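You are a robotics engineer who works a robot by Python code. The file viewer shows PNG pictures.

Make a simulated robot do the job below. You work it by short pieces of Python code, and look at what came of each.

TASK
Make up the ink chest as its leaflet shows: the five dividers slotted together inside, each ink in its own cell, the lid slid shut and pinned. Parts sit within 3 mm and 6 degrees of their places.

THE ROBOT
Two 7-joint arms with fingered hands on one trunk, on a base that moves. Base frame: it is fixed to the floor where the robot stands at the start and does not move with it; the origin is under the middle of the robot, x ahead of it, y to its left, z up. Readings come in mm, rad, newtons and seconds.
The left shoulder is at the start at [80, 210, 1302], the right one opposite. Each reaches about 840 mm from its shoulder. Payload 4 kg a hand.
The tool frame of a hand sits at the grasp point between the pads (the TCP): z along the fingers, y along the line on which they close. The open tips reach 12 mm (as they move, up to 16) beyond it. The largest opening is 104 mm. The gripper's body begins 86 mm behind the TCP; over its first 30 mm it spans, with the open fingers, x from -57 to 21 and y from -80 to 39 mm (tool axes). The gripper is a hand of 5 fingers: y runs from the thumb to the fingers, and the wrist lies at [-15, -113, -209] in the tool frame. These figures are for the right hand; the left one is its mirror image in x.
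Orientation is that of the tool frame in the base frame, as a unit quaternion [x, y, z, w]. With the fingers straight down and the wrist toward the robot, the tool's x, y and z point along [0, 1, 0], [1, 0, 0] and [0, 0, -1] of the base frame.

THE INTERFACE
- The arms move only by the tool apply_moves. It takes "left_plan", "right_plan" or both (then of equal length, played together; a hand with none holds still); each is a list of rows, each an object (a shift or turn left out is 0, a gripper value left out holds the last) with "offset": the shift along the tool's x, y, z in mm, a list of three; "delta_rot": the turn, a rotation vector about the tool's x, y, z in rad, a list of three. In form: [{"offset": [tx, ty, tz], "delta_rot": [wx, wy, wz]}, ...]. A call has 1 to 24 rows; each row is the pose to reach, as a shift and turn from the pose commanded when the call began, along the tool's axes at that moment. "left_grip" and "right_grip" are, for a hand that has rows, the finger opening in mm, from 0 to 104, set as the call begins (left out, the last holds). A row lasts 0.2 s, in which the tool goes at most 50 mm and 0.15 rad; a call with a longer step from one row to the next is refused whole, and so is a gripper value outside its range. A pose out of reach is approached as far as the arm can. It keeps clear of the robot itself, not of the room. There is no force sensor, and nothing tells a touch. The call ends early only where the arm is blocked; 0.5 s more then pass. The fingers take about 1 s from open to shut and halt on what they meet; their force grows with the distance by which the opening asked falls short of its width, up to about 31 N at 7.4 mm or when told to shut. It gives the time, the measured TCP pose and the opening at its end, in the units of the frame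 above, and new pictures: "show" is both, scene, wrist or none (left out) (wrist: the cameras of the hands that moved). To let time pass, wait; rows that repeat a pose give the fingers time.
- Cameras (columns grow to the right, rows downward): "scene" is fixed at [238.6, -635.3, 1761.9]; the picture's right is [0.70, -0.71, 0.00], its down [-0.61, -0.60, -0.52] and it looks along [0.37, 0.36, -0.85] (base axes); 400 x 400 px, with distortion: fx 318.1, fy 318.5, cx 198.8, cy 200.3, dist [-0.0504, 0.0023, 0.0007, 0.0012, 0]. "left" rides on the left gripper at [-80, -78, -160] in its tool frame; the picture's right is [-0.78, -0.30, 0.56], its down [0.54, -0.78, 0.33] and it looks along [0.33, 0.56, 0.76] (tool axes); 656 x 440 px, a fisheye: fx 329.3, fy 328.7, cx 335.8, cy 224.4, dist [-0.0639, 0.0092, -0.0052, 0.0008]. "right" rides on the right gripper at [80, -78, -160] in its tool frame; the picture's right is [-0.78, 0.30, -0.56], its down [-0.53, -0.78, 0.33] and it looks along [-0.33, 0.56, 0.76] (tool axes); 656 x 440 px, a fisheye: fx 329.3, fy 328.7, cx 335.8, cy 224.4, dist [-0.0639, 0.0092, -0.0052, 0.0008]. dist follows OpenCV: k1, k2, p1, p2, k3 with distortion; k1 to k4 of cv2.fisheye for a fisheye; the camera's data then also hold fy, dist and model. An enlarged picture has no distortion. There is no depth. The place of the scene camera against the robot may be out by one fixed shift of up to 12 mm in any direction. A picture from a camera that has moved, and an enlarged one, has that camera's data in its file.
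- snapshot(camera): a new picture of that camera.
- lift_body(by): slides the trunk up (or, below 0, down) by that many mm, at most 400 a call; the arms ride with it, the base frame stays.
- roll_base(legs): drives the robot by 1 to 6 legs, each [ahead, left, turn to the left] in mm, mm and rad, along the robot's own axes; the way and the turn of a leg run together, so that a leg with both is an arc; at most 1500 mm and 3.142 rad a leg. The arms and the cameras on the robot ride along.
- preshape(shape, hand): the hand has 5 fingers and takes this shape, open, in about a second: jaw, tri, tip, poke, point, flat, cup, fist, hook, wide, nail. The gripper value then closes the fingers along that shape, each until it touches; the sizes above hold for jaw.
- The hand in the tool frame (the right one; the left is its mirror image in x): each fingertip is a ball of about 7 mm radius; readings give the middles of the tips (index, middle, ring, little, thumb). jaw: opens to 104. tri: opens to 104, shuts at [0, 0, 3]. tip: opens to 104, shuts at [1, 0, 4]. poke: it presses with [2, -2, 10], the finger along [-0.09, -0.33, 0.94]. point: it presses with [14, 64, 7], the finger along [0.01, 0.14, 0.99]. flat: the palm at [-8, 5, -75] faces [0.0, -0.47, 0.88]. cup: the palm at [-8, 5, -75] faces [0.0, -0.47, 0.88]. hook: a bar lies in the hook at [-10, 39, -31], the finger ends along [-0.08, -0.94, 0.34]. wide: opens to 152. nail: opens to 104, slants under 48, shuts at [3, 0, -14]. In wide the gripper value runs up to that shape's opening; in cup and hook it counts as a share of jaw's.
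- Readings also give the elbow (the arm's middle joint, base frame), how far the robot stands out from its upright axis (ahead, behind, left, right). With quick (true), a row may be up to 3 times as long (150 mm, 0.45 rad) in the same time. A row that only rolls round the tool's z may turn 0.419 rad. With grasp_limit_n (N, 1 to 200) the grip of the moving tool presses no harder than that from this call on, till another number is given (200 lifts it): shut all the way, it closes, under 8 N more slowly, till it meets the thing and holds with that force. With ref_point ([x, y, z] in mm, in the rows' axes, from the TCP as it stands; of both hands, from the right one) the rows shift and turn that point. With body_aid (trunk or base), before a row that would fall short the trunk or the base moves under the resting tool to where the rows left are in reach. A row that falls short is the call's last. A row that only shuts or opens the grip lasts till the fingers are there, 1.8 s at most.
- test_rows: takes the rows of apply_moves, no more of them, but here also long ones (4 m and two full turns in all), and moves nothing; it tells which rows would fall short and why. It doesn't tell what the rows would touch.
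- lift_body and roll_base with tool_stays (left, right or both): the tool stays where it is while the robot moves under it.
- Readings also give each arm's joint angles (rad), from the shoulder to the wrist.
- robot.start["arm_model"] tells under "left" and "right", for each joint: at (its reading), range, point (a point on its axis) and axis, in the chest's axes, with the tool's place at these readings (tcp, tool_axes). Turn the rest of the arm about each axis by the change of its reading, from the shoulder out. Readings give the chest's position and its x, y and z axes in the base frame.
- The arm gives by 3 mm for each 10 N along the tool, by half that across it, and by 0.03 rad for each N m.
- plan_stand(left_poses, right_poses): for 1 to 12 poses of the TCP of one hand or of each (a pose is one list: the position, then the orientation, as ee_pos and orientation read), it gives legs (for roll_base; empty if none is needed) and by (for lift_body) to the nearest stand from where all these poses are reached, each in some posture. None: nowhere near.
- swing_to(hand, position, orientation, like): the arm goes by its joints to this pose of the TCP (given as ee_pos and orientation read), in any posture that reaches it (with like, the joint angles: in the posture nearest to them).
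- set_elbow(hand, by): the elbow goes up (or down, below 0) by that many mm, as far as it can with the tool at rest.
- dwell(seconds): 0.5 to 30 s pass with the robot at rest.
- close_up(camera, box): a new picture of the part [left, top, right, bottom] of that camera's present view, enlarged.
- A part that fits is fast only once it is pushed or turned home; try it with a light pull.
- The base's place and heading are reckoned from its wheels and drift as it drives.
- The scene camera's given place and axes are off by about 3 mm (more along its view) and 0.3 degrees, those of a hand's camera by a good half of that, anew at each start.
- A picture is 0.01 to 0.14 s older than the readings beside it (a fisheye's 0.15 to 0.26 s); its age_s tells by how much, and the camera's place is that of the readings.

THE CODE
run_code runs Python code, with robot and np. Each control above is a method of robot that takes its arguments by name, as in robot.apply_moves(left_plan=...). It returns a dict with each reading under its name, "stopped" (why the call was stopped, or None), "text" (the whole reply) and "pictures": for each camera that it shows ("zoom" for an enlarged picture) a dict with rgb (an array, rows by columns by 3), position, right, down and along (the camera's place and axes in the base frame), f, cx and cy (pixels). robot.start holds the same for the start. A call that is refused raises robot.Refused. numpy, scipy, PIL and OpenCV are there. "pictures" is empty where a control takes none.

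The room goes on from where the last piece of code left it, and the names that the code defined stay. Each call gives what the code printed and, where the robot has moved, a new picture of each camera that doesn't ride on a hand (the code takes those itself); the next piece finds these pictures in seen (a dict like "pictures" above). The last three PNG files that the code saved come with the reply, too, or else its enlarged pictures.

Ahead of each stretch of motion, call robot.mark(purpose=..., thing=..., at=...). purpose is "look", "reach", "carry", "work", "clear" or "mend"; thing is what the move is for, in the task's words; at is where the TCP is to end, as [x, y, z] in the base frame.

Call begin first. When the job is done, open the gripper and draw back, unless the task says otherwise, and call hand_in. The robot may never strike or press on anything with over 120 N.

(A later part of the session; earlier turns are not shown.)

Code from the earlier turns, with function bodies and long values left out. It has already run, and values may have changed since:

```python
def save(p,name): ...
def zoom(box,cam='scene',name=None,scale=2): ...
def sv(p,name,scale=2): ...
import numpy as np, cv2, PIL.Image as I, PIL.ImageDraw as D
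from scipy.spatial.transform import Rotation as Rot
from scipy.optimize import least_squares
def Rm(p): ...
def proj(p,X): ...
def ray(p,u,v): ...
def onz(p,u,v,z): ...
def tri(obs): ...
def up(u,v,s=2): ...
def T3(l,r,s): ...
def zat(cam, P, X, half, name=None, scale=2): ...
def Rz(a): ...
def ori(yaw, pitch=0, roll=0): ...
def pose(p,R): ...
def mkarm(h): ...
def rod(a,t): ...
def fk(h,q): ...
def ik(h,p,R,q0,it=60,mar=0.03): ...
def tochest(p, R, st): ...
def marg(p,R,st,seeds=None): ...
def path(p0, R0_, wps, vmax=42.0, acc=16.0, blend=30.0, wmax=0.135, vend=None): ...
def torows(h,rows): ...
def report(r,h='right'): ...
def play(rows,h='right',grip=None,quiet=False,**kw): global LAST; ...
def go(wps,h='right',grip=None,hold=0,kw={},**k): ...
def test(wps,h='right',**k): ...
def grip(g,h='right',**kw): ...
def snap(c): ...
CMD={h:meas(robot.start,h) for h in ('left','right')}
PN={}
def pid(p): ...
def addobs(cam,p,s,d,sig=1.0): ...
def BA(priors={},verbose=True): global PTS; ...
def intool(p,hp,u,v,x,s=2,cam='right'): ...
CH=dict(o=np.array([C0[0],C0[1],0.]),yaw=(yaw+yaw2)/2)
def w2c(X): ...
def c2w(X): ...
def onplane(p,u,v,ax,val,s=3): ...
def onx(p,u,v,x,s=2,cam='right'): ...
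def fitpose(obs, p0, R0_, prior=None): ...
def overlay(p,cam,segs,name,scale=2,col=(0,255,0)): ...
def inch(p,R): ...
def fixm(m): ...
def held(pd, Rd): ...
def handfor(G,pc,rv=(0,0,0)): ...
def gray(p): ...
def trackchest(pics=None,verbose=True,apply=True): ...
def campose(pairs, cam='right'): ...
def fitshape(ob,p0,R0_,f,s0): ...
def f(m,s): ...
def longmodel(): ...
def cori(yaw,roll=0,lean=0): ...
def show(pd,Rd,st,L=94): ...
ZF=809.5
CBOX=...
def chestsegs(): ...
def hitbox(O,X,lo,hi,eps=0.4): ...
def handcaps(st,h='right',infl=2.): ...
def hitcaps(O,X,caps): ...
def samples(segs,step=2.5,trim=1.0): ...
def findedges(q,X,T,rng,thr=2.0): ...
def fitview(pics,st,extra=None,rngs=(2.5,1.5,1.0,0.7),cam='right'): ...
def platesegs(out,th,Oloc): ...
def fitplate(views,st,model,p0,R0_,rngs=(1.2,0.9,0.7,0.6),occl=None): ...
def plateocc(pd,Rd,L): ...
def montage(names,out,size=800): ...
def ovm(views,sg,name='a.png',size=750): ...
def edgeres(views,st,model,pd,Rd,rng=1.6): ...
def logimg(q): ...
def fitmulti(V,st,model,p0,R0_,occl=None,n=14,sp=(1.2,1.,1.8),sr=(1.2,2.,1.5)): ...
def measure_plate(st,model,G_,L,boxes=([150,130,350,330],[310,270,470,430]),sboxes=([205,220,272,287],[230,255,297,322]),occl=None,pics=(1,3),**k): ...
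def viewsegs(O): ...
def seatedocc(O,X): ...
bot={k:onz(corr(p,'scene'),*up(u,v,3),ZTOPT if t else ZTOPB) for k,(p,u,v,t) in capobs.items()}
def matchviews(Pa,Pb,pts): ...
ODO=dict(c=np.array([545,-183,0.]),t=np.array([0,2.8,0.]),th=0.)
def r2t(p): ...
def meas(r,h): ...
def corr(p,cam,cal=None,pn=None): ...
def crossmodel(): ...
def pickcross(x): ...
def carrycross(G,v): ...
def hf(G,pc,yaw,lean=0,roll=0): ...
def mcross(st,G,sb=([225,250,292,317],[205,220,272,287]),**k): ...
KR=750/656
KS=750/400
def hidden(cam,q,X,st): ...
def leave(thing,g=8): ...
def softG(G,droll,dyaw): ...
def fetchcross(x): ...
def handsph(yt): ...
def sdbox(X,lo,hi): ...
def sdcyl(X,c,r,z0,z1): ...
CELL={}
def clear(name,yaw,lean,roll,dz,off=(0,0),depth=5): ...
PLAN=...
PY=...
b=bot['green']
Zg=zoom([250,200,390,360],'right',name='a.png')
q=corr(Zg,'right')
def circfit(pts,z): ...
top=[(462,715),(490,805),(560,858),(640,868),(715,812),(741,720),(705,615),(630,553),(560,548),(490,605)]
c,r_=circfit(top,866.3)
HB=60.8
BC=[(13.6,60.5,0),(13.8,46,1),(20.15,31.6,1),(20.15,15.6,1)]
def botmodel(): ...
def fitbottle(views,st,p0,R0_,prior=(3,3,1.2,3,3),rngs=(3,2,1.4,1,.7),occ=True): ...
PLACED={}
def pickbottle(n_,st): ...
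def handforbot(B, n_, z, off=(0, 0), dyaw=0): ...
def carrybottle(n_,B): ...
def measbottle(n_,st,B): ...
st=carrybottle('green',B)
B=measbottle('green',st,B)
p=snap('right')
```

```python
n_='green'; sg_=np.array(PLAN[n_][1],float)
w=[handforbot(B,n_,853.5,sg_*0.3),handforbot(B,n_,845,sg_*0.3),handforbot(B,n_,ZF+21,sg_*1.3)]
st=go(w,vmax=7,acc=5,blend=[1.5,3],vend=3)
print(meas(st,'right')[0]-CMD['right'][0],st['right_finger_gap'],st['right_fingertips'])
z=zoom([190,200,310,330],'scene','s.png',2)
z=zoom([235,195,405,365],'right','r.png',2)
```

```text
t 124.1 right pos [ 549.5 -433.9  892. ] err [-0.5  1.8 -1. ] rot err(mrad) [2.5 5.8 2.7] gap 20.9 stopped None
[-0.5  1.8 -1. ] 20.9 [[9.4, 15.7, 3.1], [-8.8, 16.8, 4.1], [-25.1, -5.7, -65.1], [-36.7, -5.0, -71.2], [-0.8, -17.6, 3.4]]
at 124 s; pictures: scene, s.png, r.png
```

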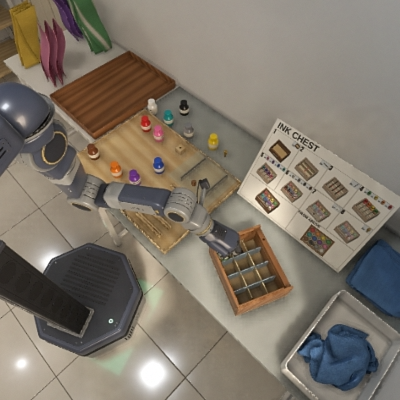

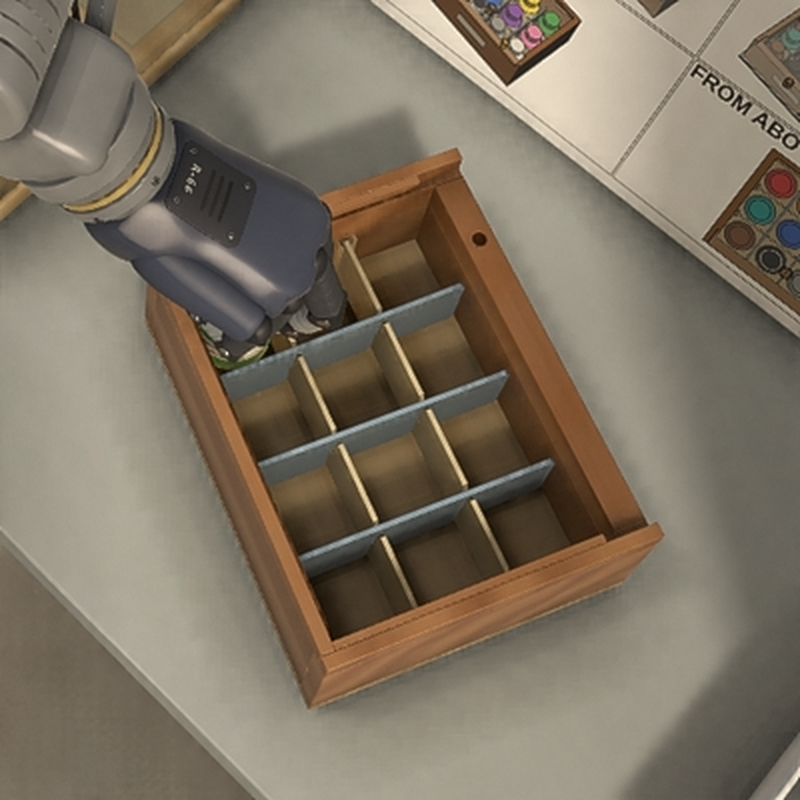

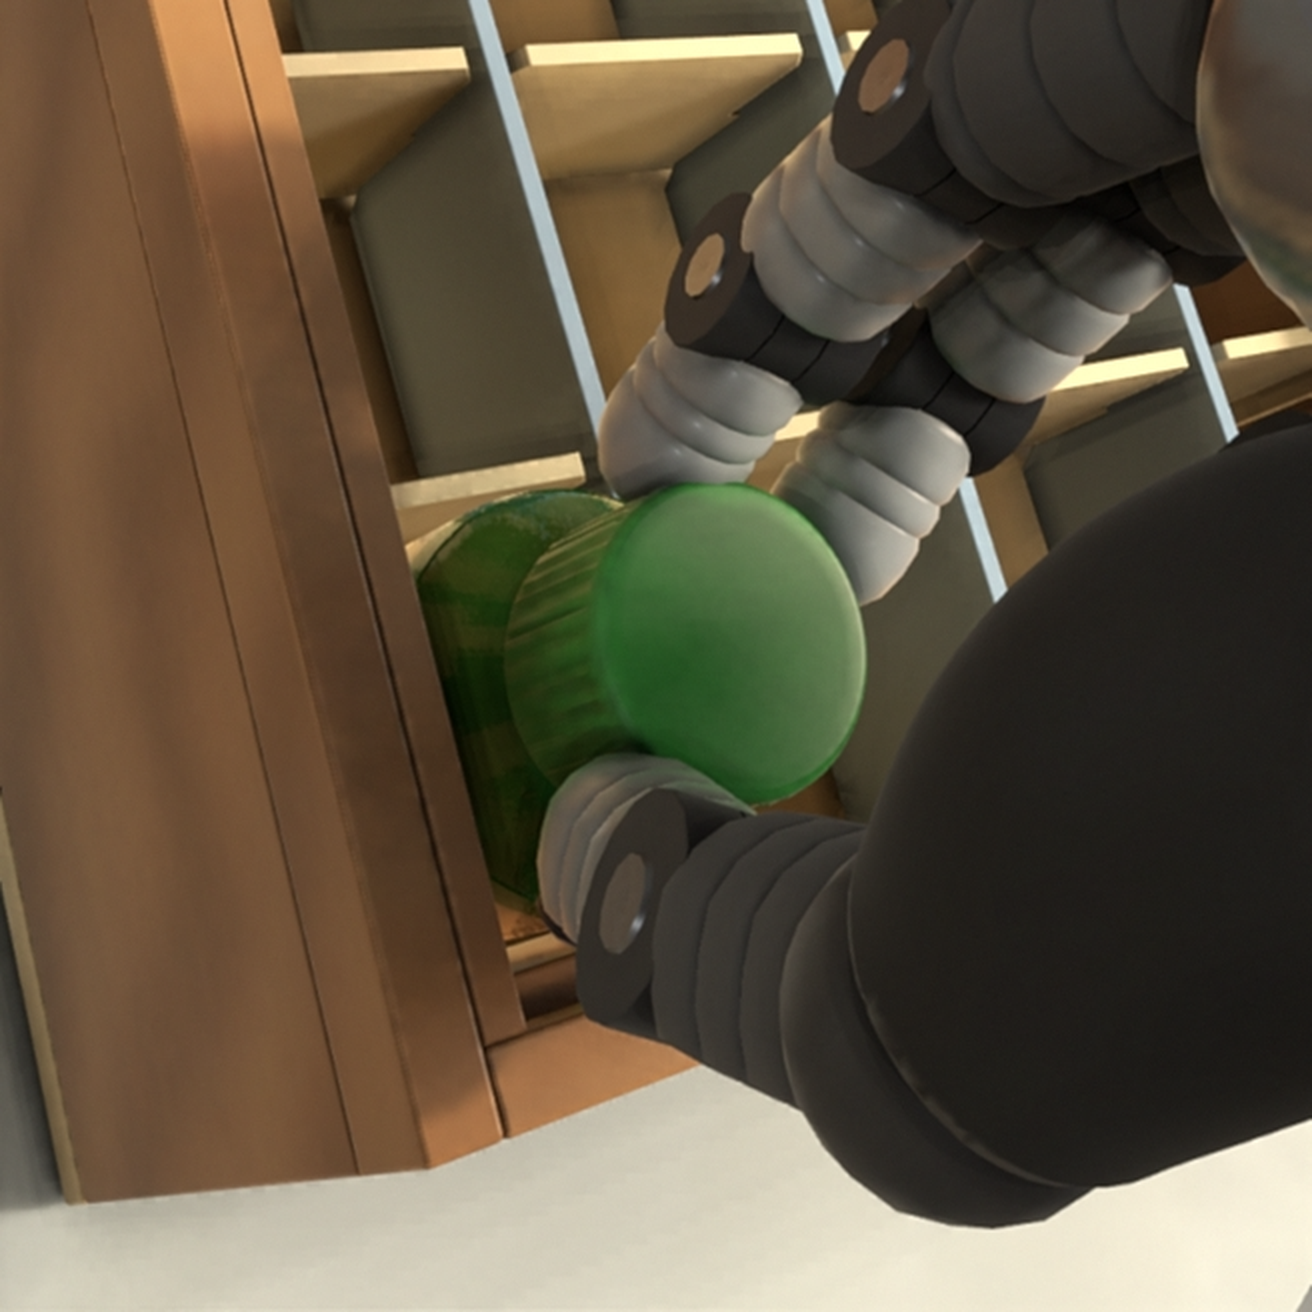

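```python
def nextbottle(prev,n_,g=30,zup=962,hold=2):
    """let go of prev, rise, and go to the hover over n_"""
    p0,R0_=CMD['right']; robot.mark(purpose='clear',thing=prev+' ink',at=[p0[0],p0[1],zup])
    play([(p0,R0_)]*hold,grip=g,quiet=True); PLACED[prev]=CELL[prev]
    b=bot[n_]; Rk=ori(PY[n_])
    w=[([p0[0],p0[1],zup],R0_),([b[0],b[1],945],Rk),([b[0],b[1],886],Rk)]
    rows=path(p0,R0_,w,blend=[22,30],vend=8)
    i=[j for j,(p,R) in enumerate(rows) if p[2]>925][0]+1
    return rows,i
p0,R0_=CMD['right']; robot.mark(purpose='clear',thing='green ink',at=[p0[0],p0[1],950])
r=play([(p0,R0_)]*2,grip=30); print(r['right_fingertips'])
z=zoom([235,195,405,365],'right','r.png',1)
trackchest()
```

```text
t 125.2 right pos [ 549.5 -433.9  892.5] err [-0.5  1.8 -0.5] rot err(mrad) [2.5 5.8 2.7] gap 29.2 stopped None
[[9.6, 20.5, 4.2], [-9.1, 21.5, 4.4], [-25.3, -5.8, -63.0], [-36.5, -6.0, -69.8], [-0.1, -22.6, 2.6]]
chest [566.55, -522.96, -24.61] moved [-0.  0.] -0.0 n 11 rms 0.12
at 125 s; pictures: scene, r.png
```

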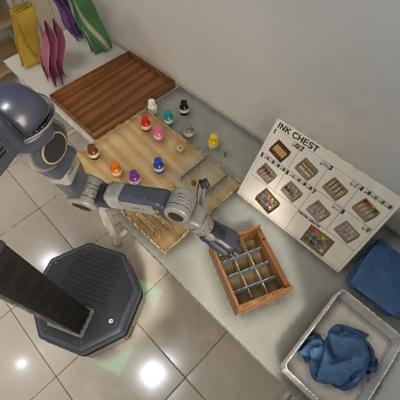

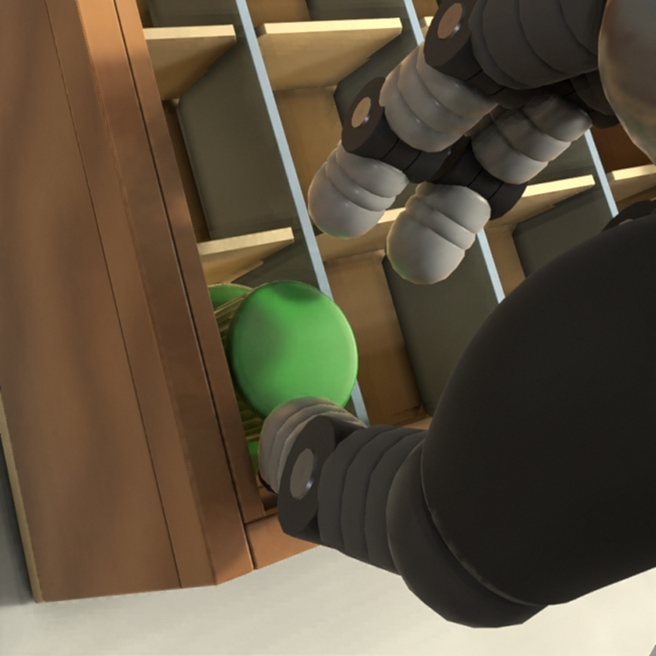

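```python
PLACED['green']=CELL['green']
def gotobottle(n_,zup=965):
    p0,R0_=CMD['right']; b=bot[n_]; Rk=ori(PY[n_])
    robot.mark(purpose='reach',thing=n_+' ink',at=[b[0],b[1],b[2]-1.3])
    w=[([p0[0],p0[1],zup],R0_),([b[0],b[1],950],Rk),([b[0],b[1],886],Rk)]
    t=test(w,blend=[25,35]).split('\n')[0]
    if 'every row' not in t: print(t); raise RuntimeError('reach')
    return go(w,blend=[25,35],vend=6)
def pickbottle(n_,st):
    b=bot[n_]; Rk=ori(PY[n_]); Zg=zoom([250,200,390,360],'right')
    pb,Rb=fitbottle([('right',Zg)],st,b-[0,0,HB],Rz(0),prior=(3,3,0.3,.1,.1),occ=False); top=pb+[0,0,HB]
    ovm([('right',Zg)],[pb+Rb.apply(m) for m in botmodel()],'p.png',500)
    if np.linalg.norm(top[:2]-b[:2])>5: raise RuntimeError('bottle off')
    e=meas(st,'right')[0]-CMD['right'][0]
    t=np.r_[(0.6*top+0.4*b)[:2]-0.5*e[:2],b[2]-1.3]-Rk.apply([0,0.8,0])
    go([(t,Rk)],grip=42,vmax=12,acc=7,kw=dict(quiet=True))
    r=play([CMD['right']],'right',0,grasp_limit_n=12); print(r['right_fingertips'])
    if not 17<r['right_finger_gap']<27: raise RuntimeError('grip')
    return (Rk.inv().apply(np.r_[(0.6*top+0.4*b)[:2]-0.5*e[:2],b[2]-HB]-t),Rk.inv())
st=gotobottle('yellow')
z=zoom([190,200,310,330],'scene','s.png',2)
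p=snap('right'); I.fromarray(p['rgb']).save('r.png')
```

```text
t 128.9 right pos [865.9 -98.2 885.8] err [ 0.2  1.1 -0.2] rot err(mrad) [ 5.2 -2.2  3.1] gap 30.8 stopped None
at 129 s; pictures: scene, s.png, r.png
```

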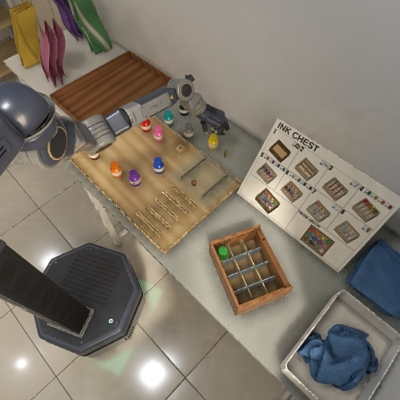

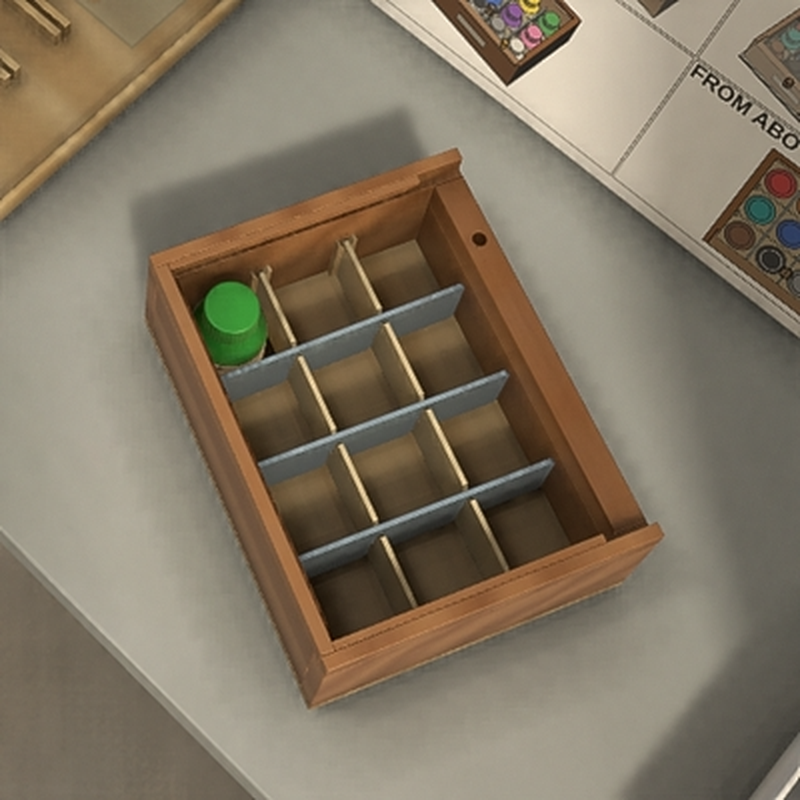

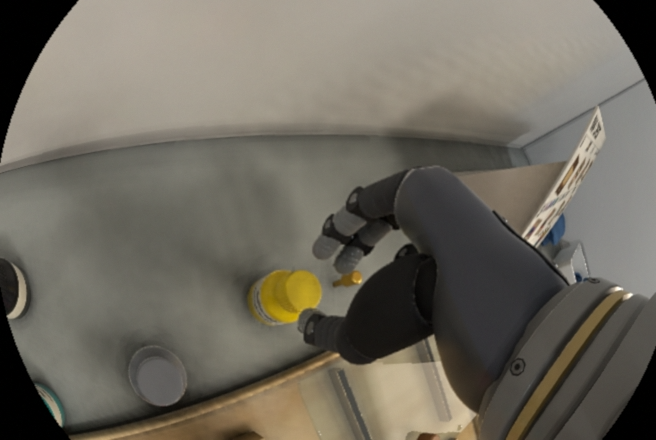

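```python
KEEP={}
KEEP['pin1']=zoom([310,245,390,315],'right'); KEEP['lid1']=zoom([280,300,500,440],'right'); KEEP['st1']=st
KEEP['pinS']=zoom([205,130,245,175]); KEEP['lidS']=zoom([170,145,245,215])
I.fromarray(KEEP['pin1']['rgb']).save('pin.png')
n_='yellow'; B=pickbottle(n_,st); st=carrybottle(n_,B); B=measbottle(n_,st,B)
```

```text
bottle fit [ 4.7  0.3 -6.9 -5.7  0. ] score 90 of 141
Traceback (most recent call last):
  File "code89", line 5, in <module>
    n_='yellow'; B=pickbottle(n_,st); st=carrybottle(n_,B); B=measbottle(n_,st,B)
                   ~~~~~~~~~~^^^^^^^
  File "code88", line 13, in pickbottle
    if np.linalg.norm(top[:2]-b[:2])>5: raise RuntimeError('bottle off')
                                        ^^^^^^^^^^^^^^^^^^^^^^^^^^^^^^^^
RuntimeError: bottle off
at 129 s; pictures: pin.png, p.png
```

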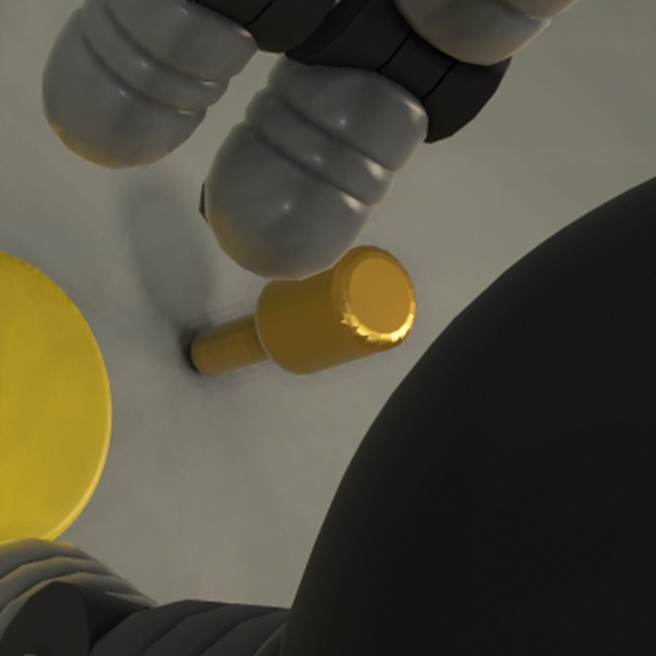

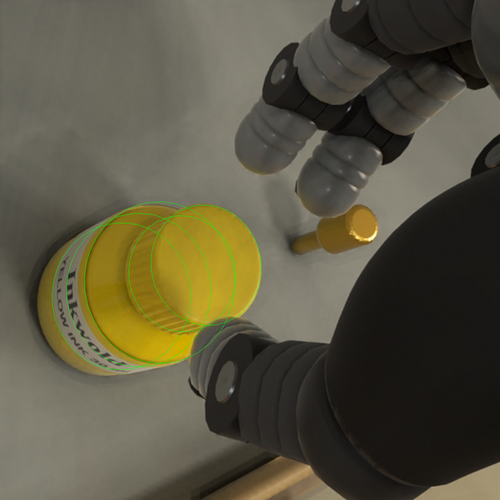

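```python
def fitstand(views,st,p0,rngs=(3,2,1.4,1,.7),free=2):
    a=np.linspace(0,2*np.pi,72,endpoint=False); N=np.c_[np.cos(a),np.sin(a),0*a]; Tt=np.c_[-np.sin(a),np.cos(a),0*a]; VV=[]
    for cam,p in views:
        q=corr(p,cam); O=q['position']-p0; P=[];T=[]
        for r,h,f_ in BC:
            X=N*r+[0,0,h]; d=O-X; d/=np.linalg.norm(d,axis=1)[:,None]; m=((d*N).sum(1)>0.04) if f_ else np.ones(len(a),bool)
            P.append(X[m]);T.append(Tt[m])
        P=np.concatenate(P);T=np.concatenate(T); vis=~hidden(cam,q,p0+P,st)
        if vis.sum(): VV.append((q,P[vis],T[vis]))
    best=None; rs=np.random.RandomState(1); ex=lambda x:np.r_[x,np.zeros(3-len(x))]
    for i in range(10):
        x=rs.randn(free)*1.5*(i>0)
        for rng in rngs:
            E=[findedges(q,p0+ex(x)+P,T,rng) for q,P,T in VV]
            def res(x,det=False):
                r=[(((proj(q,p0+ex(x)+P)-uv)*n).sum(1)/sc*(1 if det else w))[ok] for (q,P,T),(ok,uv,n,sc,w) in zip(VV,E)]
                return r if det else np.r_[np.concatenate(r)/0.25,x/5]
            x=least_squares(res,x,loss='cauchy',f_scale=1.5).x
        sc_=sum(float((np.exp(-0.5*(r/0.3)**2)*w[ok]).sum()) for r,(ok,uv,n,sc,w) in zip(res(x,True),E))
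        if best is None or sc_>best[0]: best=(sc_,x)
    print('stand fit',best[1],'score %.0f of %d'%(best[0],sum(len(v[1]) for v in VV))); return p0+ex(best[1])
print(BC)
b=bot['yellow']; Zg=zoom([230,230,360,360],'right'); Zs=zoom([195,125,230,160])
pb=fitstand([('right',Zg)],st,b-[0,0,HB]); pb2=fitstand([('scene',Zs)],st,b-[0,0,HB]); pb3=fitstand([('right',Zg),('scene',Zs)],st,b-[0,0,HB],free=3)
ovm([('right',Zg),('scene',Zs)],[pb+m for m in botmodel()],'p.png',650)
```

```text
[(13.6, 60.5, 0), (13.8, 46, 1), (20.15, 31.6, 1), (20.15, 15.6, 1)]
stand fit [4.5 1.3] score 50 of 141
stand fit [-0.1 -0.3] score 125 of 174
stand fit [ 2.9  2.1 -4.2] score 169 of 315
at 129 s; pictures: p.png
```

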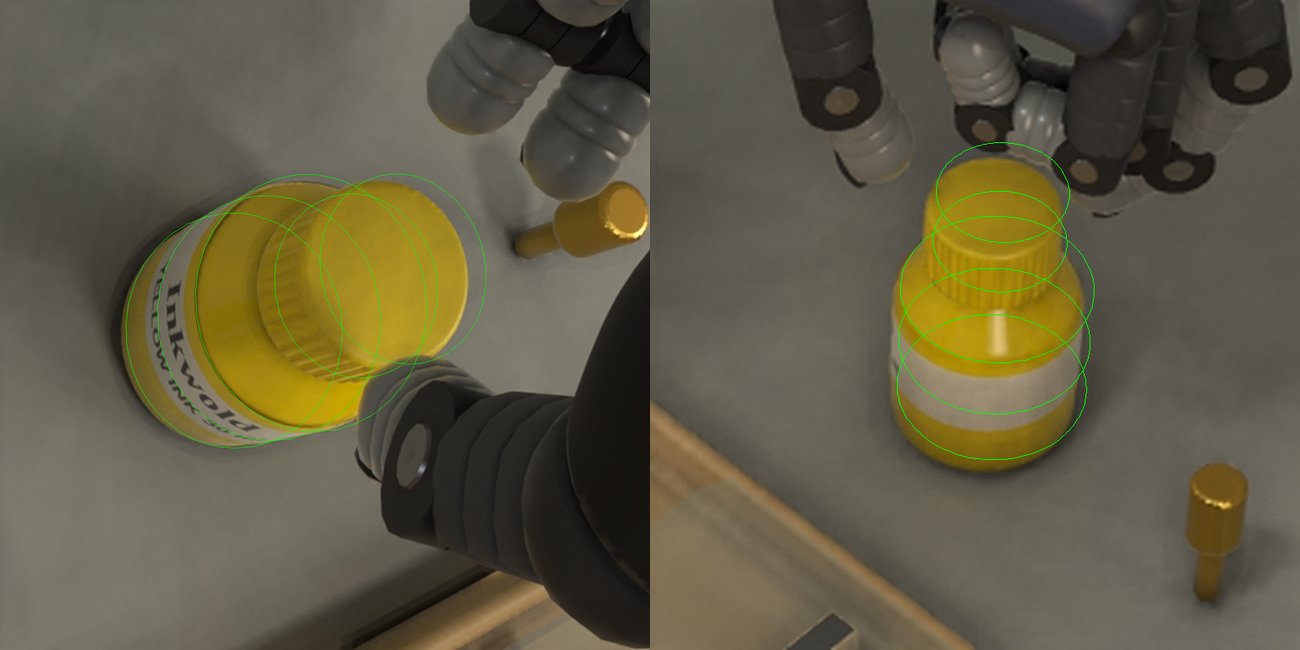

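```python
def silpts(O):
    # side outlines (generators) of body and cap as seen from O (bottle frame)
    P=[];T=[]; ph=np.arctan2(O[1],O[0]); D=np.hypot(O[0],O[1])
    for r,h0,h1 in [(20.15,3,31),(13.8,47,59)]:
        if D>r+1:
            for sg in (1,-1):
                a=ph+sg*np.arccos(r/D)
                for h in np.arange(h0,h1+.1,1.5): P.append([r*np.cos(a),r*np.sin(a),h]);T.append([0,0,1.])
    return np.array(P),np.array(T)
def botpts(O):
    a=np.linspace(0,2*np.pi,72,endpoint=False); N=np.c_[np.cos(a),np.sin(a),0*a]; Tt=np.c_[-np.sin(a),np.cos(a),0*a]; P=[];T=[]
    for r,h,f_ in BC:
        X=N*r+[0,0,h]; d=O-X; d/=np.linalg.norm(d,axis=1)[:,None]; m=((d*N).sum(1)>0.04) if f_ else np.ones(len(a),bool)
        P.append(X[m]);T.append(Tt[m])
    s1,s2=silpts(O)
    if len(s1): P.append(s1);T.append(s2)
    return np.concatenate(P),np.concatenate(T)
def fitstand(views,st,p0,rngs=(2,1.4,1,.7),free=2,verbose=False):
    VV=[]
    for cam,p in views:
        q=corr(p,cam); P,T=botpts(q['position']-p0); vis=~hidden(cam,q,p0+P,st)
        if vis.sum(): VV.append((q,P[vis],T[vis]))
    best=None; rs=np.random.RandomState(1); ex=lambda x:np.r_[x,np.zeros(3-len(x))]
    for i in range(12):
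        x=rs.randn(free)*1.3*(i>0)
        for rng in rngs:
            E=[findedges(q,p0+ex(x)+P,T,rng) for q,P,T in VV]
            def res(x,det=False):
                r=[(((proj(q,p0+ex(x)+P)-uv)*n).sum(1)/sc*(1 if det else w))[ok] for (q,P,T),(ok,uv,n,sc,w) in zip(VV,E)]
                return r if det else np.r_[np.concatenate(r)/0.3,x/5]
            x=least_squares(res,x,loss='cauchy',f_scale=1.5).x
        sc_=sum(float((np.exp(-0.5*(r/0.4)**2)*w[ok]).sum()) for r,(ok,uv,n,sc,w) in zip(res(x,True),E))-0.8*x@x
        if verbose: print(x,round(sc_))
        if best is None or sc_>best[0]: best=(sc_,x)
    print('stand fit',best[1],'score %.0f of %d'%(best[0],sum(len(v[1]) for v in VV))); return p0+ex(best[1])
pb=fitstand([('right',Zg)],st,b-[0,0,HB],verbose=True); pb3=fitstand([('right',Zg)],st,b-[0,0,HB],free=3,verbose=True)
ovm([('right',Zg),('scene',Zs)],[pb+m for m in botmodel()]+[(b-[0,0,HB]+m,(255,0,255)) for m in botmodel()],'p.png',650)
```

```text
[2.5 0.7] 42
[ 2.1 -1.9] 30
[ 4.4 -3.5] 48
[ 4.5 -0.3] 57
[2.7 0.4] 41
[ 4.6 -3.4] 51
[ 2.4 -0.6] 32
[ 4.3 -2.2] 49
[ 2.8 -1. ] 36
[2.7 1.4] 39
[1.6 1.4] 41
[4.4 1.4] 68
stand fit [4.4 1.4] score 68 of 187
[  3.6  -5.5 -15.8] -153
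[  2.4  -4.2 -14.3] -125
[ 4.5 -0.6 -4.4] 45
[  3.4  -1.6 -10.4] -15
[2.8 2.3 8.4] -17
[  2.3  -4.3 -12.5] -93
[  4.   -3.9 -13.3] -69
[  4.7  -3.3 -12. ] -33
[  4.5  -3.5 -12.2] -40
[  2.4  -8.  -18.5] -284
[  2.7  -5.4 -14.7] -148
[  2.2  -7.7 -17.7] -255
stand fit [ 4.5 -0.6 -4.4] score 45 of 187
at 129 s; pictures: p.png
```

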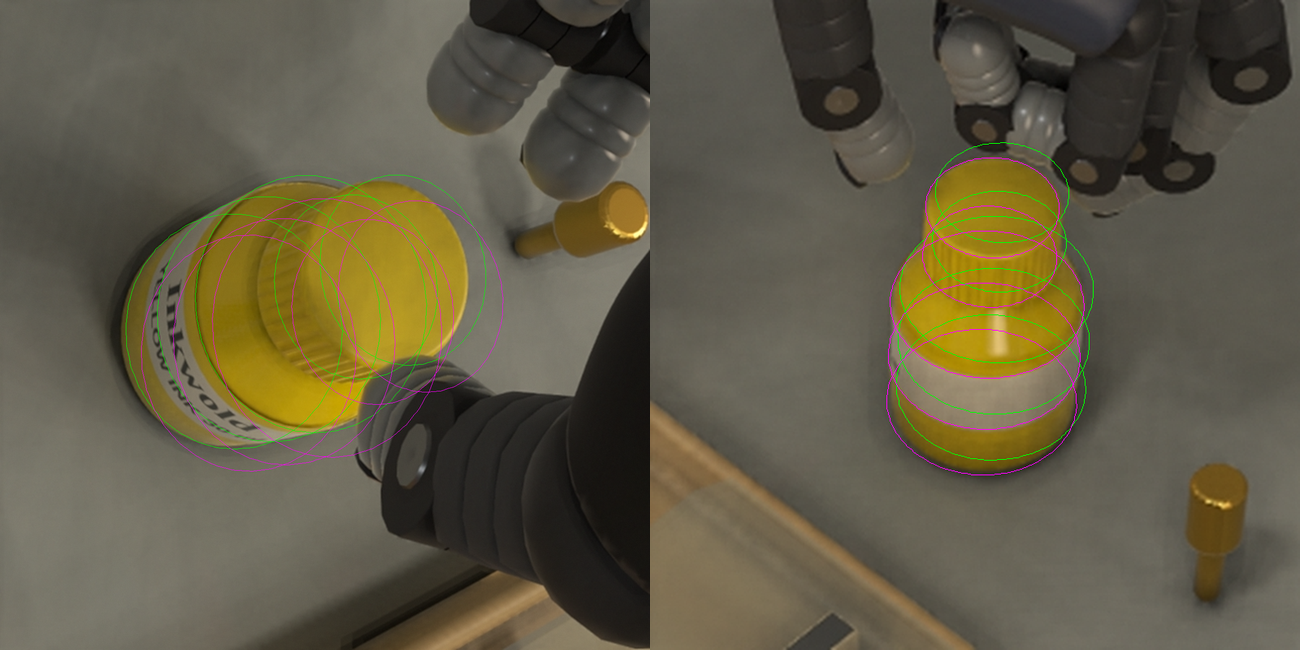

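```python
def fitstand(views,st,p0,rngs=(2.5,1.5,1,.7),free=2,verbose=False,starts=None,pw=0.1):
    VV=[]
    for cam,p in views:
        q=corr(p,cam); P,T=botpts(q['position']-p0); vis=~hidden(cam,q,p0+P,st)
        if vis.sum(): VV.append((q,P[vis],T[vis]))
    out=[]; ex=lambda x:np.r_[x,np.zeros(3-len(x))]
    if starts is None: starts=[(a_,b_) for a_ in (-5,-2.5,0,2.5,5) for b_ in (-5,-2.5,0,2.5,5)]
    for s0 in starts:
        x=np.r_[s0,0.][:free].astype(float)
        for rng in rngs:
            E=[findedges(q,p0+ex(x)+P,T,rng) for q,P,T in VV]; x0=x.copy()
            def res(x,det=False):
                r=[(((proj(q,p0+ex(x)+P)-uv)*n).sum(1)/sc*(1 if det else w))[ok] for (q,P,T),(ok,uv,n,sc,w) in zip(VV,E)]
                return r if det else np.r_[np.concatenate(r)/0.3,(x-x0)/1.0]
            x=least_squares(res,x,loss='cauchy',f_scale=1.5).x
        sc_=sum(float((np.exp(-0.5*(r/0.4)**2)*w[ok]).sum()) for r,(ok,uv,n,sc,w) in zip(res(x,True),E))-pw*x@x
        out.append((sc_,x))
    out.sort(key=lambda o:-o[0])
    if verbose: print([(round(a_),b_) for a_,b_ in out[:5]])
    print('stand fit',out[0][1],'score %.0f of %d'%(out[0][0],sum(len(v[1]) for v in VV))); return p0+ex(out[0][1])
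pb=fitstand([('right',Zg)],st,b-[0,0,HB],verbose=True)
pb3=fitstand([('right',Zg)],st,pb,free=3,verbose=True,starts=[(0,0),(1,1),(-1,-1),(1,-1),(-1,1)])
Zq=zoom([100,320,220,440],'right'); pq=fitstand([('right',Zq)],st,bot['grey']-[0,0,HB],verbose=True)
ovm([('right',Zg),('right',Zq)],[pb+m for m in botmodel()]+[pq+m for m in botmodel()]+[(pb3+m,(255,0,255)) for m in botmodel()],'p.png',650)
print(ODO,KR,KS)
```

```text
[(100, array([4.2, 4.1])), (100, array([4.1, 4.1])), (99, array([4.1, 4.1])), (99, array([4.2, 4. ])), (92, array([4.5, 1.3]))]
stand fit [4.2 4.1] score 100 of 187
[(150, array([ 0.5, -3. , -6. ])), (150, array([ 0.5, -3.1, -6. ])), (150, array([ 0.5, -3.1, -6. ])), (149, array([ 0.5, -3.1, -6.1])), (142, array([ 0.5, -3.3, -6.4]))]
stand fit [ 0.5 -3.  -6. ] score 150 of 195
[(118, array([5.2, 2.3])), (118, array([5.2, 2.3])), (118, array([5.2, 2.3])), (118, array([5.2, 2.3])), (118, array([5.2, 2.3]))]
stand fit [5.2 2.3] score 118 of 162
{'c': array([ 545., -183.,    0.]), 't': array([0. , 2.8, 0. ]), 'th': 0.0} 1.1432926829268293 1.875
at 129 s; pictures: p.png
```

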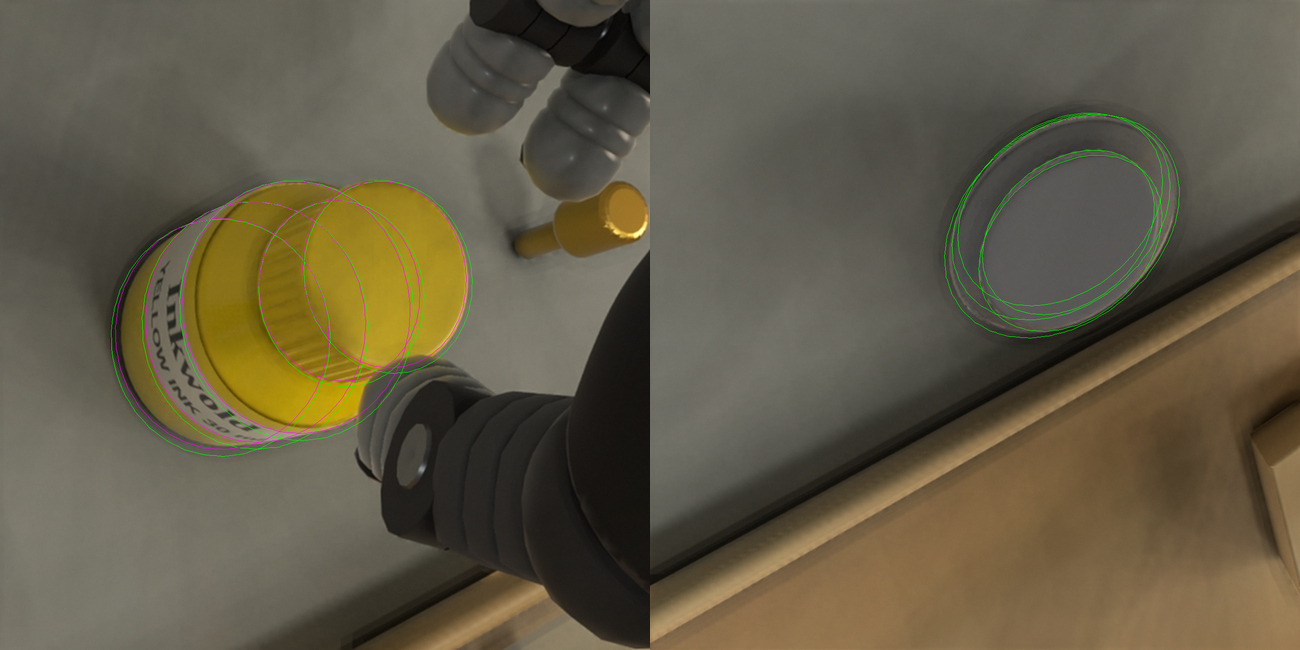

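```python
def locbottle(n_,st):
    b=bot[n_]; Zg=zoom([230,230,370,370],'right'); far=np.clip((np.hypot(b[0]-140,b[1]-32)-400)/350,0,1.1)
    d0=np.r_[(b[:2]-[238.6,-635.3])/900,-1]*(1+3.5*far); p0=b-[0,0,HB]+d0
    p2=fitstand([('right',Zg)],st,p0,starts=[(a_,b_) for a_ in (-3,0,3) for b_ in (-3,0,3)],pw=0.3)
    p3=fitstand([('right',Zg)],st,p2,free=3,starts=[(0,0),(.7,.7),(-.7,-.7)],pw=0.3); pb=0.5*(p2+p3)
    print('offset from scene estimate',pb-(b-[0,0,HB]))
    ovm([('right',Zg)],[pb+m for m in botmodel()],'p.png',500)
    if np.linalg.norm(pb-p0)>5.5: raise RuntimeError('bottle off')
    return pb
def pickbottle(n_,st,pb=None):
    Rk=ori(PY[n_])
    if pb is None: pb=locbottle(n_,st)
    e=meas(st,'right')[0]-CMD['right'][0]
    t=np.r_[pb[:2]-0.8*e[:2],pb[2]+HB-2.0]-Rk.apply([0,0.8,0])
    go([(t,Rk)],grip=42,vmax=12,acc=7,kw=dict(quiet=True))
    r=play([CMD['right']],'right',0,grasp_limit_n=12); print(r['right_fingertips'])
    if not 17<r['right_finger_gap']<27: raise RuntimeError('grip')
    return (Rk.inv().apply(np.r_[pb[:2]-0.8*e[:2],pb[2]]-t),Rk.inv())
def fitbottle(views,st,p0,R0_,prior=(3,3,2.0,3,3),rngs=(2.5,1.5,1,.7),occ=True):
    VV=[]
    for cam,p in views:
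        q=corr(p,cam); P,T=botpts(R0_.inv().apply(q['position']-p0)); X=p0+R0_.apply(P); vis=~hidden(cam,q,X,st)
        if occ:
            for lo,hi in CBOX: vis&=~hitbox(w2c(q['position']),w2c(X),lo,hi,-1)
            for c_ in PLACED.values(): vis&=~hitcaps(q['position'],X,[(c2w(np.r_[c_,855]),c2w(np.r_[c_,860]),16),(c2w(np.r_[c_,825]),c2w(np.r_[c_,835]),22)])
        if vis.sum(): VV.append((q,P[vis],T[vis]))
    ps=lambda x:(p0+x[:3]+(R0_.apply([0,0,55])-(Rot.from_rotvec([x[3]/57,x[4]/57,0])*R0_).apply([0,0,55])),Rot.from_rotvec([x[3]/57,x[4]/57,0])*R0_)
    out=[]; rs=np.random.RandomState(1); prior=np.array(prior)
    for i in range(20):
        x=rs.randn(5)*[1.5,1.5,1.0,2,2]*(i>0)
        for rng in rngs:
            p_,R_=ps(x); E=[findedges(q,p_+R_.apply(P),R_.apply(T),rng) for q,P,T in VV]
            def res(x,det=False):
                p_,R_=ps(x); r=[(((proj(q,p_+R_.apply(P))-uv)*n).sum(1)/sc*(1 if det else w))[ok] for (q,P,T),(ok,uv,n,sc,w) in zip(VV,E)]
                return r if det else np.r_[np.concatenate(r)/0.25,np.tile(x/prior/2,4)]
            x=least_squares(res,x,loss='cauchy',f_scale=1.5).x
        sc_=sum(float((np.exp(-0.5*(r/0.3)**2)*w[ok]).sum()) for r,(ok,uv,n,sc,w) in zip(res(x,True),E))-1.5*((x/prior)**2).sum()
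        out.append((sc_,x))
    out.sort(key=lambda o:-o[0]); best=out[0]
    print('bottle fit',best[1],'score %.0f of %d'%(best[0],sum(len(v[1]) for v in VV)),[round(o[0]) for o in out[:6]]); return ps(best[1])
n_='yellow'; B=pickbottle(n_,st); st=carrybottle(n_,B); B=measbottle(n_,st,B)
```

```text
stand fit [ 1.6 -0.8] score 150 of 194
stand fit [ 0.  -0.8 -1.6] score 155 of 197
offset from scene estimate [ 4.7  1.4 -5.2]
t 131.6 right pos [869.3 -96.5 855.4] err [-0.3  1.7 -0.7] rot err(mrad) [ 5.2 -2.2  3.1] gap 20.5 stopped None
[[8.9, 13.0, 4.9], [-8.6, 17.4, 3.4], [-24.9, -8.1, -54.5], [-37.2, -8.3, -62.2], [-0.3, -23.4, 2.8]]
t 135.8 right pos [ 535.6 -480.4  913. ] err [ 0.   1.2 -2.8] rot err(mrad) [0.2 8.  1.6] gap 20.5 stopped None
chest [566.57, -522.96, -24.62] moved [0. 0.] -0.01 n 12 rms 0.11
view [-6.4 -4.6 -3.2  2.   1.5  0.2] n 1261 med 0.28
bottle fit [-1.4  3.1  3.3 -2.2  1.7] score 91 of 130 [91, 91, 91, 87, 80, 80]
bottle base rel. cell [  2.3  -0.4 860.4] tilt [0.7 2.7] in hand [-2.7  1.1 52.7]
at 136 s; pictures: scene, p.png, a.png
```

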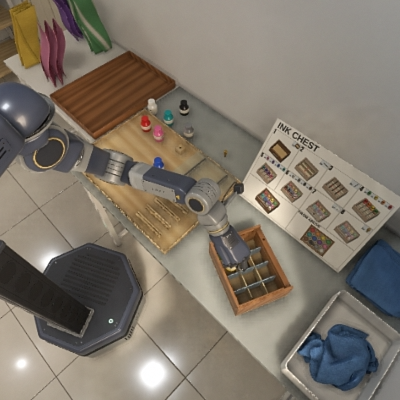

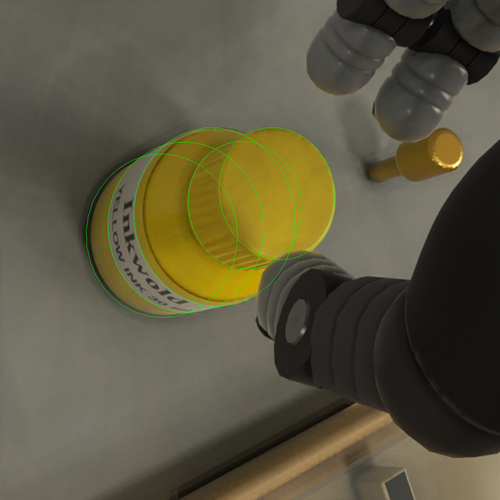

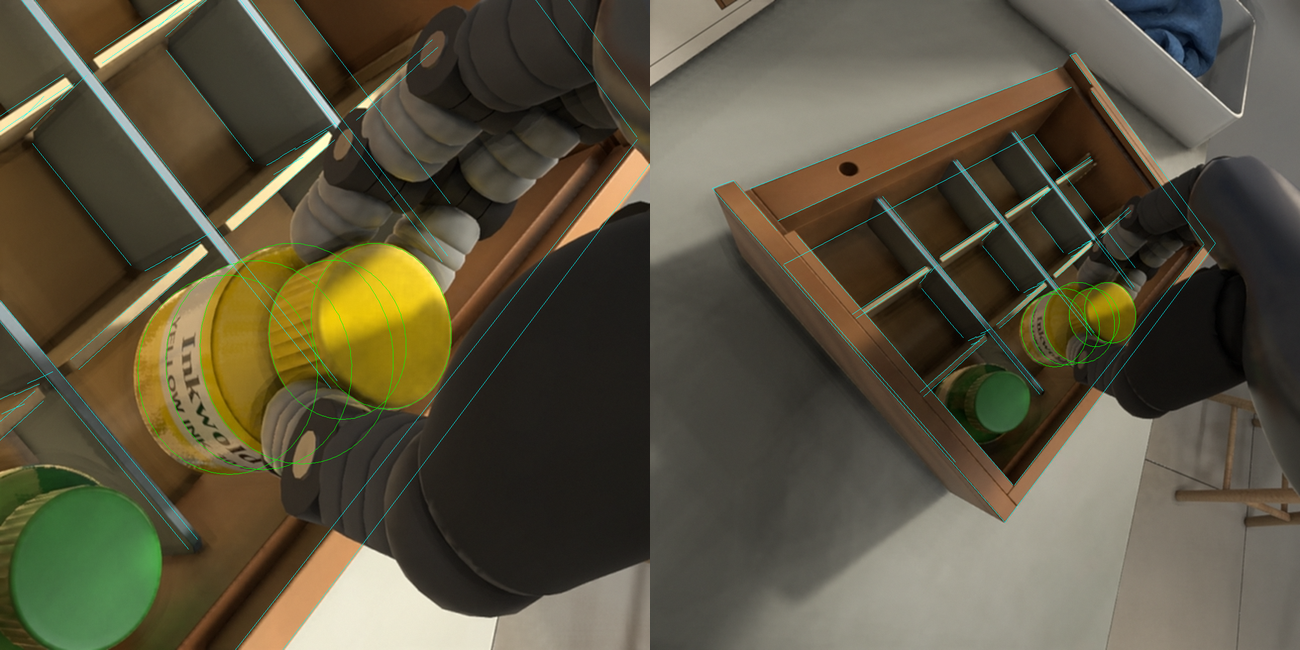

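```python
z1=zoom([110,90,450,430],'right'); print({k_:v_ for k_,v_ in z1.items() if k_!='rgb'})
r=robot.dwell(seconds=0.5)
z2=zoom([110,90,450,430],'right'); print({k_:v_ for k_,v_ in z2.items() if k_!='rgb'})
print(meas(r,'right')[0],meas(st,'right')[0])
import cv2
g1=cv2.cvtColor(z1['rgb'],cv2.COLOR_RGB2GRAY).astype(np.float32); g2=cv2.cvtColor(z2['rgb'],cv2.COLOR_RGB2GRAY).astype(np.float32)
print(cv2.phaseCorrelate(g1[120:380,60:420].copy(),g2[120:380,60:420].copy()))
I.fromarray(np.dstack([g1,g2,g2]).astype(np.uint8)).save('d.png')
print({k_:v_ for k_,v_ in Zg.items() if k_!='rgb'})
```

```text
{'position': array([ 621.4, -408.1, 1072.9]), 'right': array([-0.8, -0.3,  0.6]), 'down': array([-0.5,  0.8, -0.3]), 'along': array([-0.4, -0.5, -0.8]), 'f': 415.7, 'cx': 467.2, 'cy': 234.0, 'age_s': 0.177}
{'position': array([ 618.9, -408.8, 1074.6]), 'right': array([-0.8, -0.3,  0.6]), 'down': array([-0.5,  0.8, -0.3]), 'along': array([-0.4, -0.5, -0.8]), 'f': 415.7, 'cx': 467.2, 'cy': 234.0, 'age_s': 0.186}
[ 535.6 -480.4  913.3] [ 535.6 -480.4  913. ]
((0.1804306755258267, 0.4015946310431673), 0.9899737394984367)
{'position': array([ 868.9,   10.2, 1045.6]), 'right': array([-0.3, -0.8,  0.6]), 'down': array([-0.9,  0.2, -0.3]), 'along': array([ 0.2, -0.6, -0.8]), 'f': 1465.4, 'cx': 535.0, 'cy': -25.0, 'age_s': 0.187}
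at 136 s; pictures: scene, d.png
```

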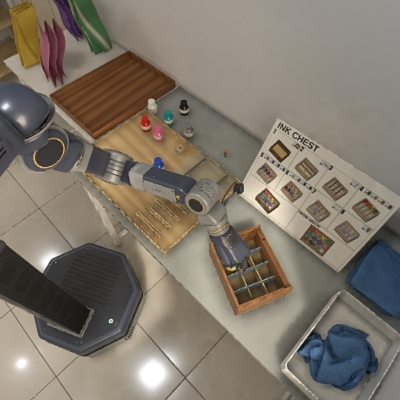

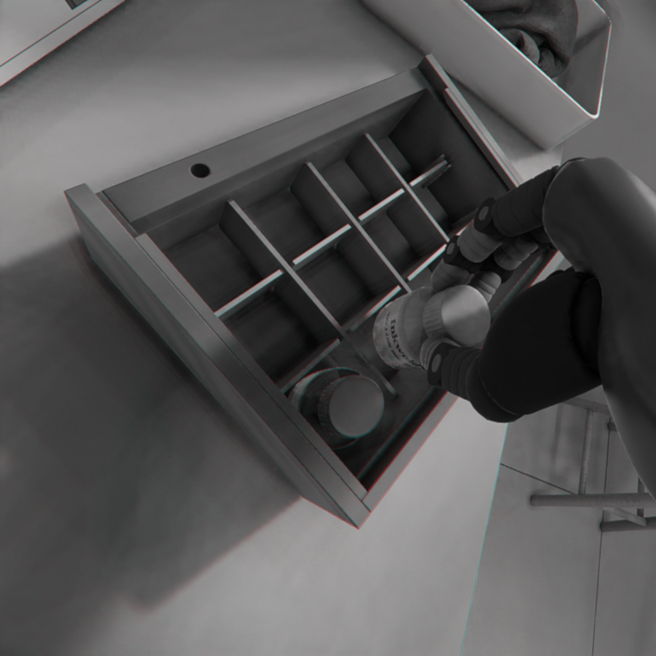

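```python
st=r; print(st['right_fingertips'])
B=measbottle('yellow',st,B); print(B[0])
for dz in (12,8,4,2,0):
    print(dz,[[round(clear('yellow',yw,0,0,dz,np.array([1,0])*o,depth=11),1) for o in (0,1,2)] for yw in (-62,-68,-75)])
import dis
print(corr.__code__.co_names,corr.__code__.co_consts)
```

```text
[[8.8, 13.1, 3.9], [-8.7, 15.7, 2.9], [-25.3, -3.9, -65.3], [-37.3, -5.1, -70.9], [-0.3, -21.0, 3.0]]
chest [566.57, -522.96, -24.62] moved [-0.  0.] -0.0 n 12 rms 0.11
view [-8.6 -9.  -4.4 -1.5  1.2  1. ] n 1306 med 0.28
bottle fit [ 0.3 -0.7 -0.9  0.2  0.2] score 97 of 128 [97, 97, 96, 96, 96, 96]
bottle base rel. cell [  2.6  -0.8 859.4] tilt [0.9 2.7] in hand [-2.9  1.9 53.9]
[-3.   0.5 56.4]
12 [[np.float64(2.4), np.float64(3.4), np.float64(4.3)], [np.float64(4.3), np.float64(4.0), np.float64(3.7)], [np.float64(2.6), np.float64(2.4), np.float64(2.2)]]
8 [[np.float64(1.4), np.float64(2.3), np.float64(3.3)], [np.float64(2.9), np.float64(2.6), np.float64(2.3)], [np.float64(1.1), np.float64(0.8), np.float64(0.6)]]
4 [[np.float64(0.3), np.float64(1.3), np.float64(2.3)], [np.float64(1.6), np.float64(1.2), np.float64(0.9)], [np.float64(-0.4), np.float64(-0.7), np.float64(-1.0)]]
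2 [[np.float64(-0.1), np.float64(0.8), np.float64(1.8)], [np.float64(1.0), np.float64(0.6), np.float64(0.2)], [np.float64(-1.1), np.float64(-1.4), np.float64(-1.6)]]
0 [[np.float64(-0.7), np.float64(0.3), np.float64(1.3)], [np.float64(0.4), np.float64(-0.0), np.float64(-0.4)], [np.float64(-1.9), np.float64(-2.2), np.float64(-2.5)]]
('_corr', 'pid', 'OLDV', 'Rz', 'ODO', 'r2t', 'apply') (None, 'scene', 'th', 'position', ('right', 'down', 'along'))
at 136 s; pictures: a.png
```

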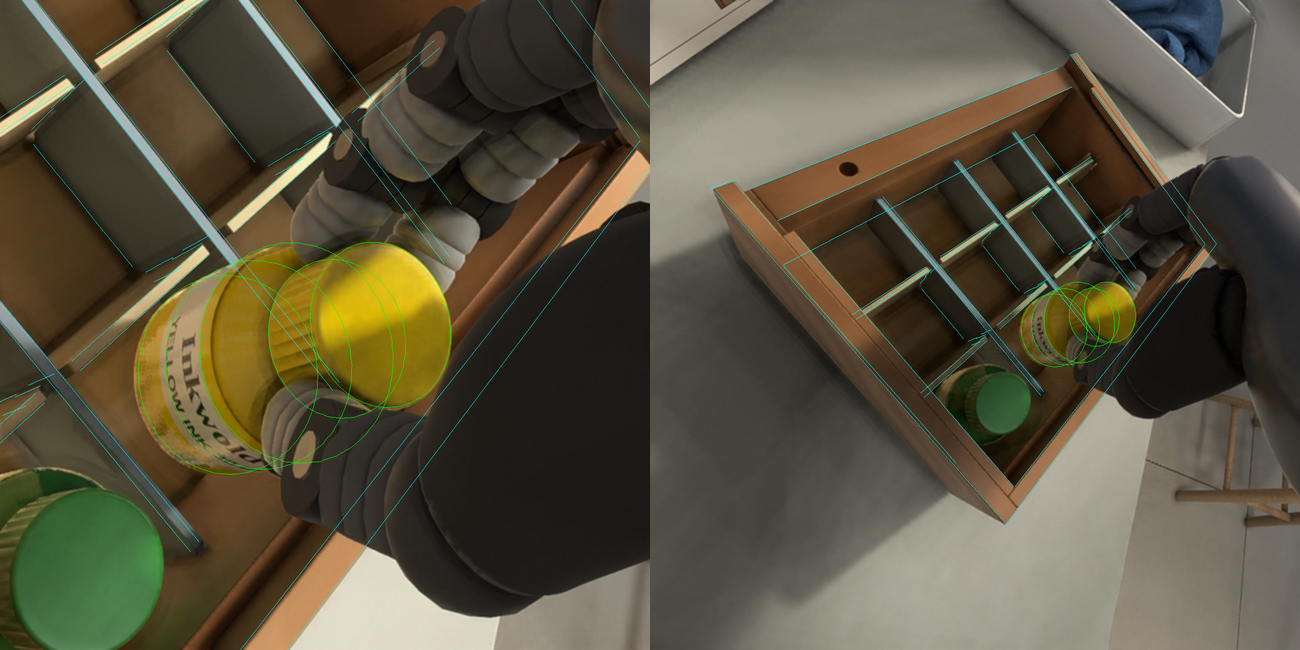

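```python
def lower(n_,B,dz,o=1.0,dyaw=0,sg=None):
    sg_=np.array(PLAN[n_][1] if sg is None else sg,float)
    w=[handforbot(B,n_,853.5,sg_*0.3,dyaw),handforbot(B,n_,842,sg_*0.3,dyaw),handforbot(B,n_,ZF+dz,sg_*o,dyaw)]
    st=go(w,vmax=9,acc=5,blend=[1.5,3],vend=3)
    print('tips',st['right_fingertips'])
    return st
def letgo(n_,g=30):
    p0,R0_=CMD['right']; robot.mark(purpose='clear',thing=n_+' ink',at=[p0[0],p0[1],950])
    r=play([(p0,R0_)],grip=g); PLACED[n_]=CELL[n_]; return r
st=lower('yellow',B,4,1.0,dyaw=2)
z=zoom([190,200,310,330],'scene','s.png',2)
z=zoom([235,195,405,365],'right','r.png',1); trackchest()
```

```text
t 138.0 right pos [ 533.4 -482.2  867.9] err [ 0.7 -0.1 -2. ] rot err(mrad) [1.  4.6 0.9] gap 20.5 stopped None
tips [[8.8, 13.1, 3.9], [-8.7, 15.7, 2.9], [-25.3, -3.9, -65.3], [-37.3, -5.1, -70.9], [-0.3, -21.0, 3.0]]
chest [566.54, -522.98, -24.6] moved [-0. -0.] 0.02 n 11 rms 0.22
at 138 s; pictures: scene, s.png, r.png
```

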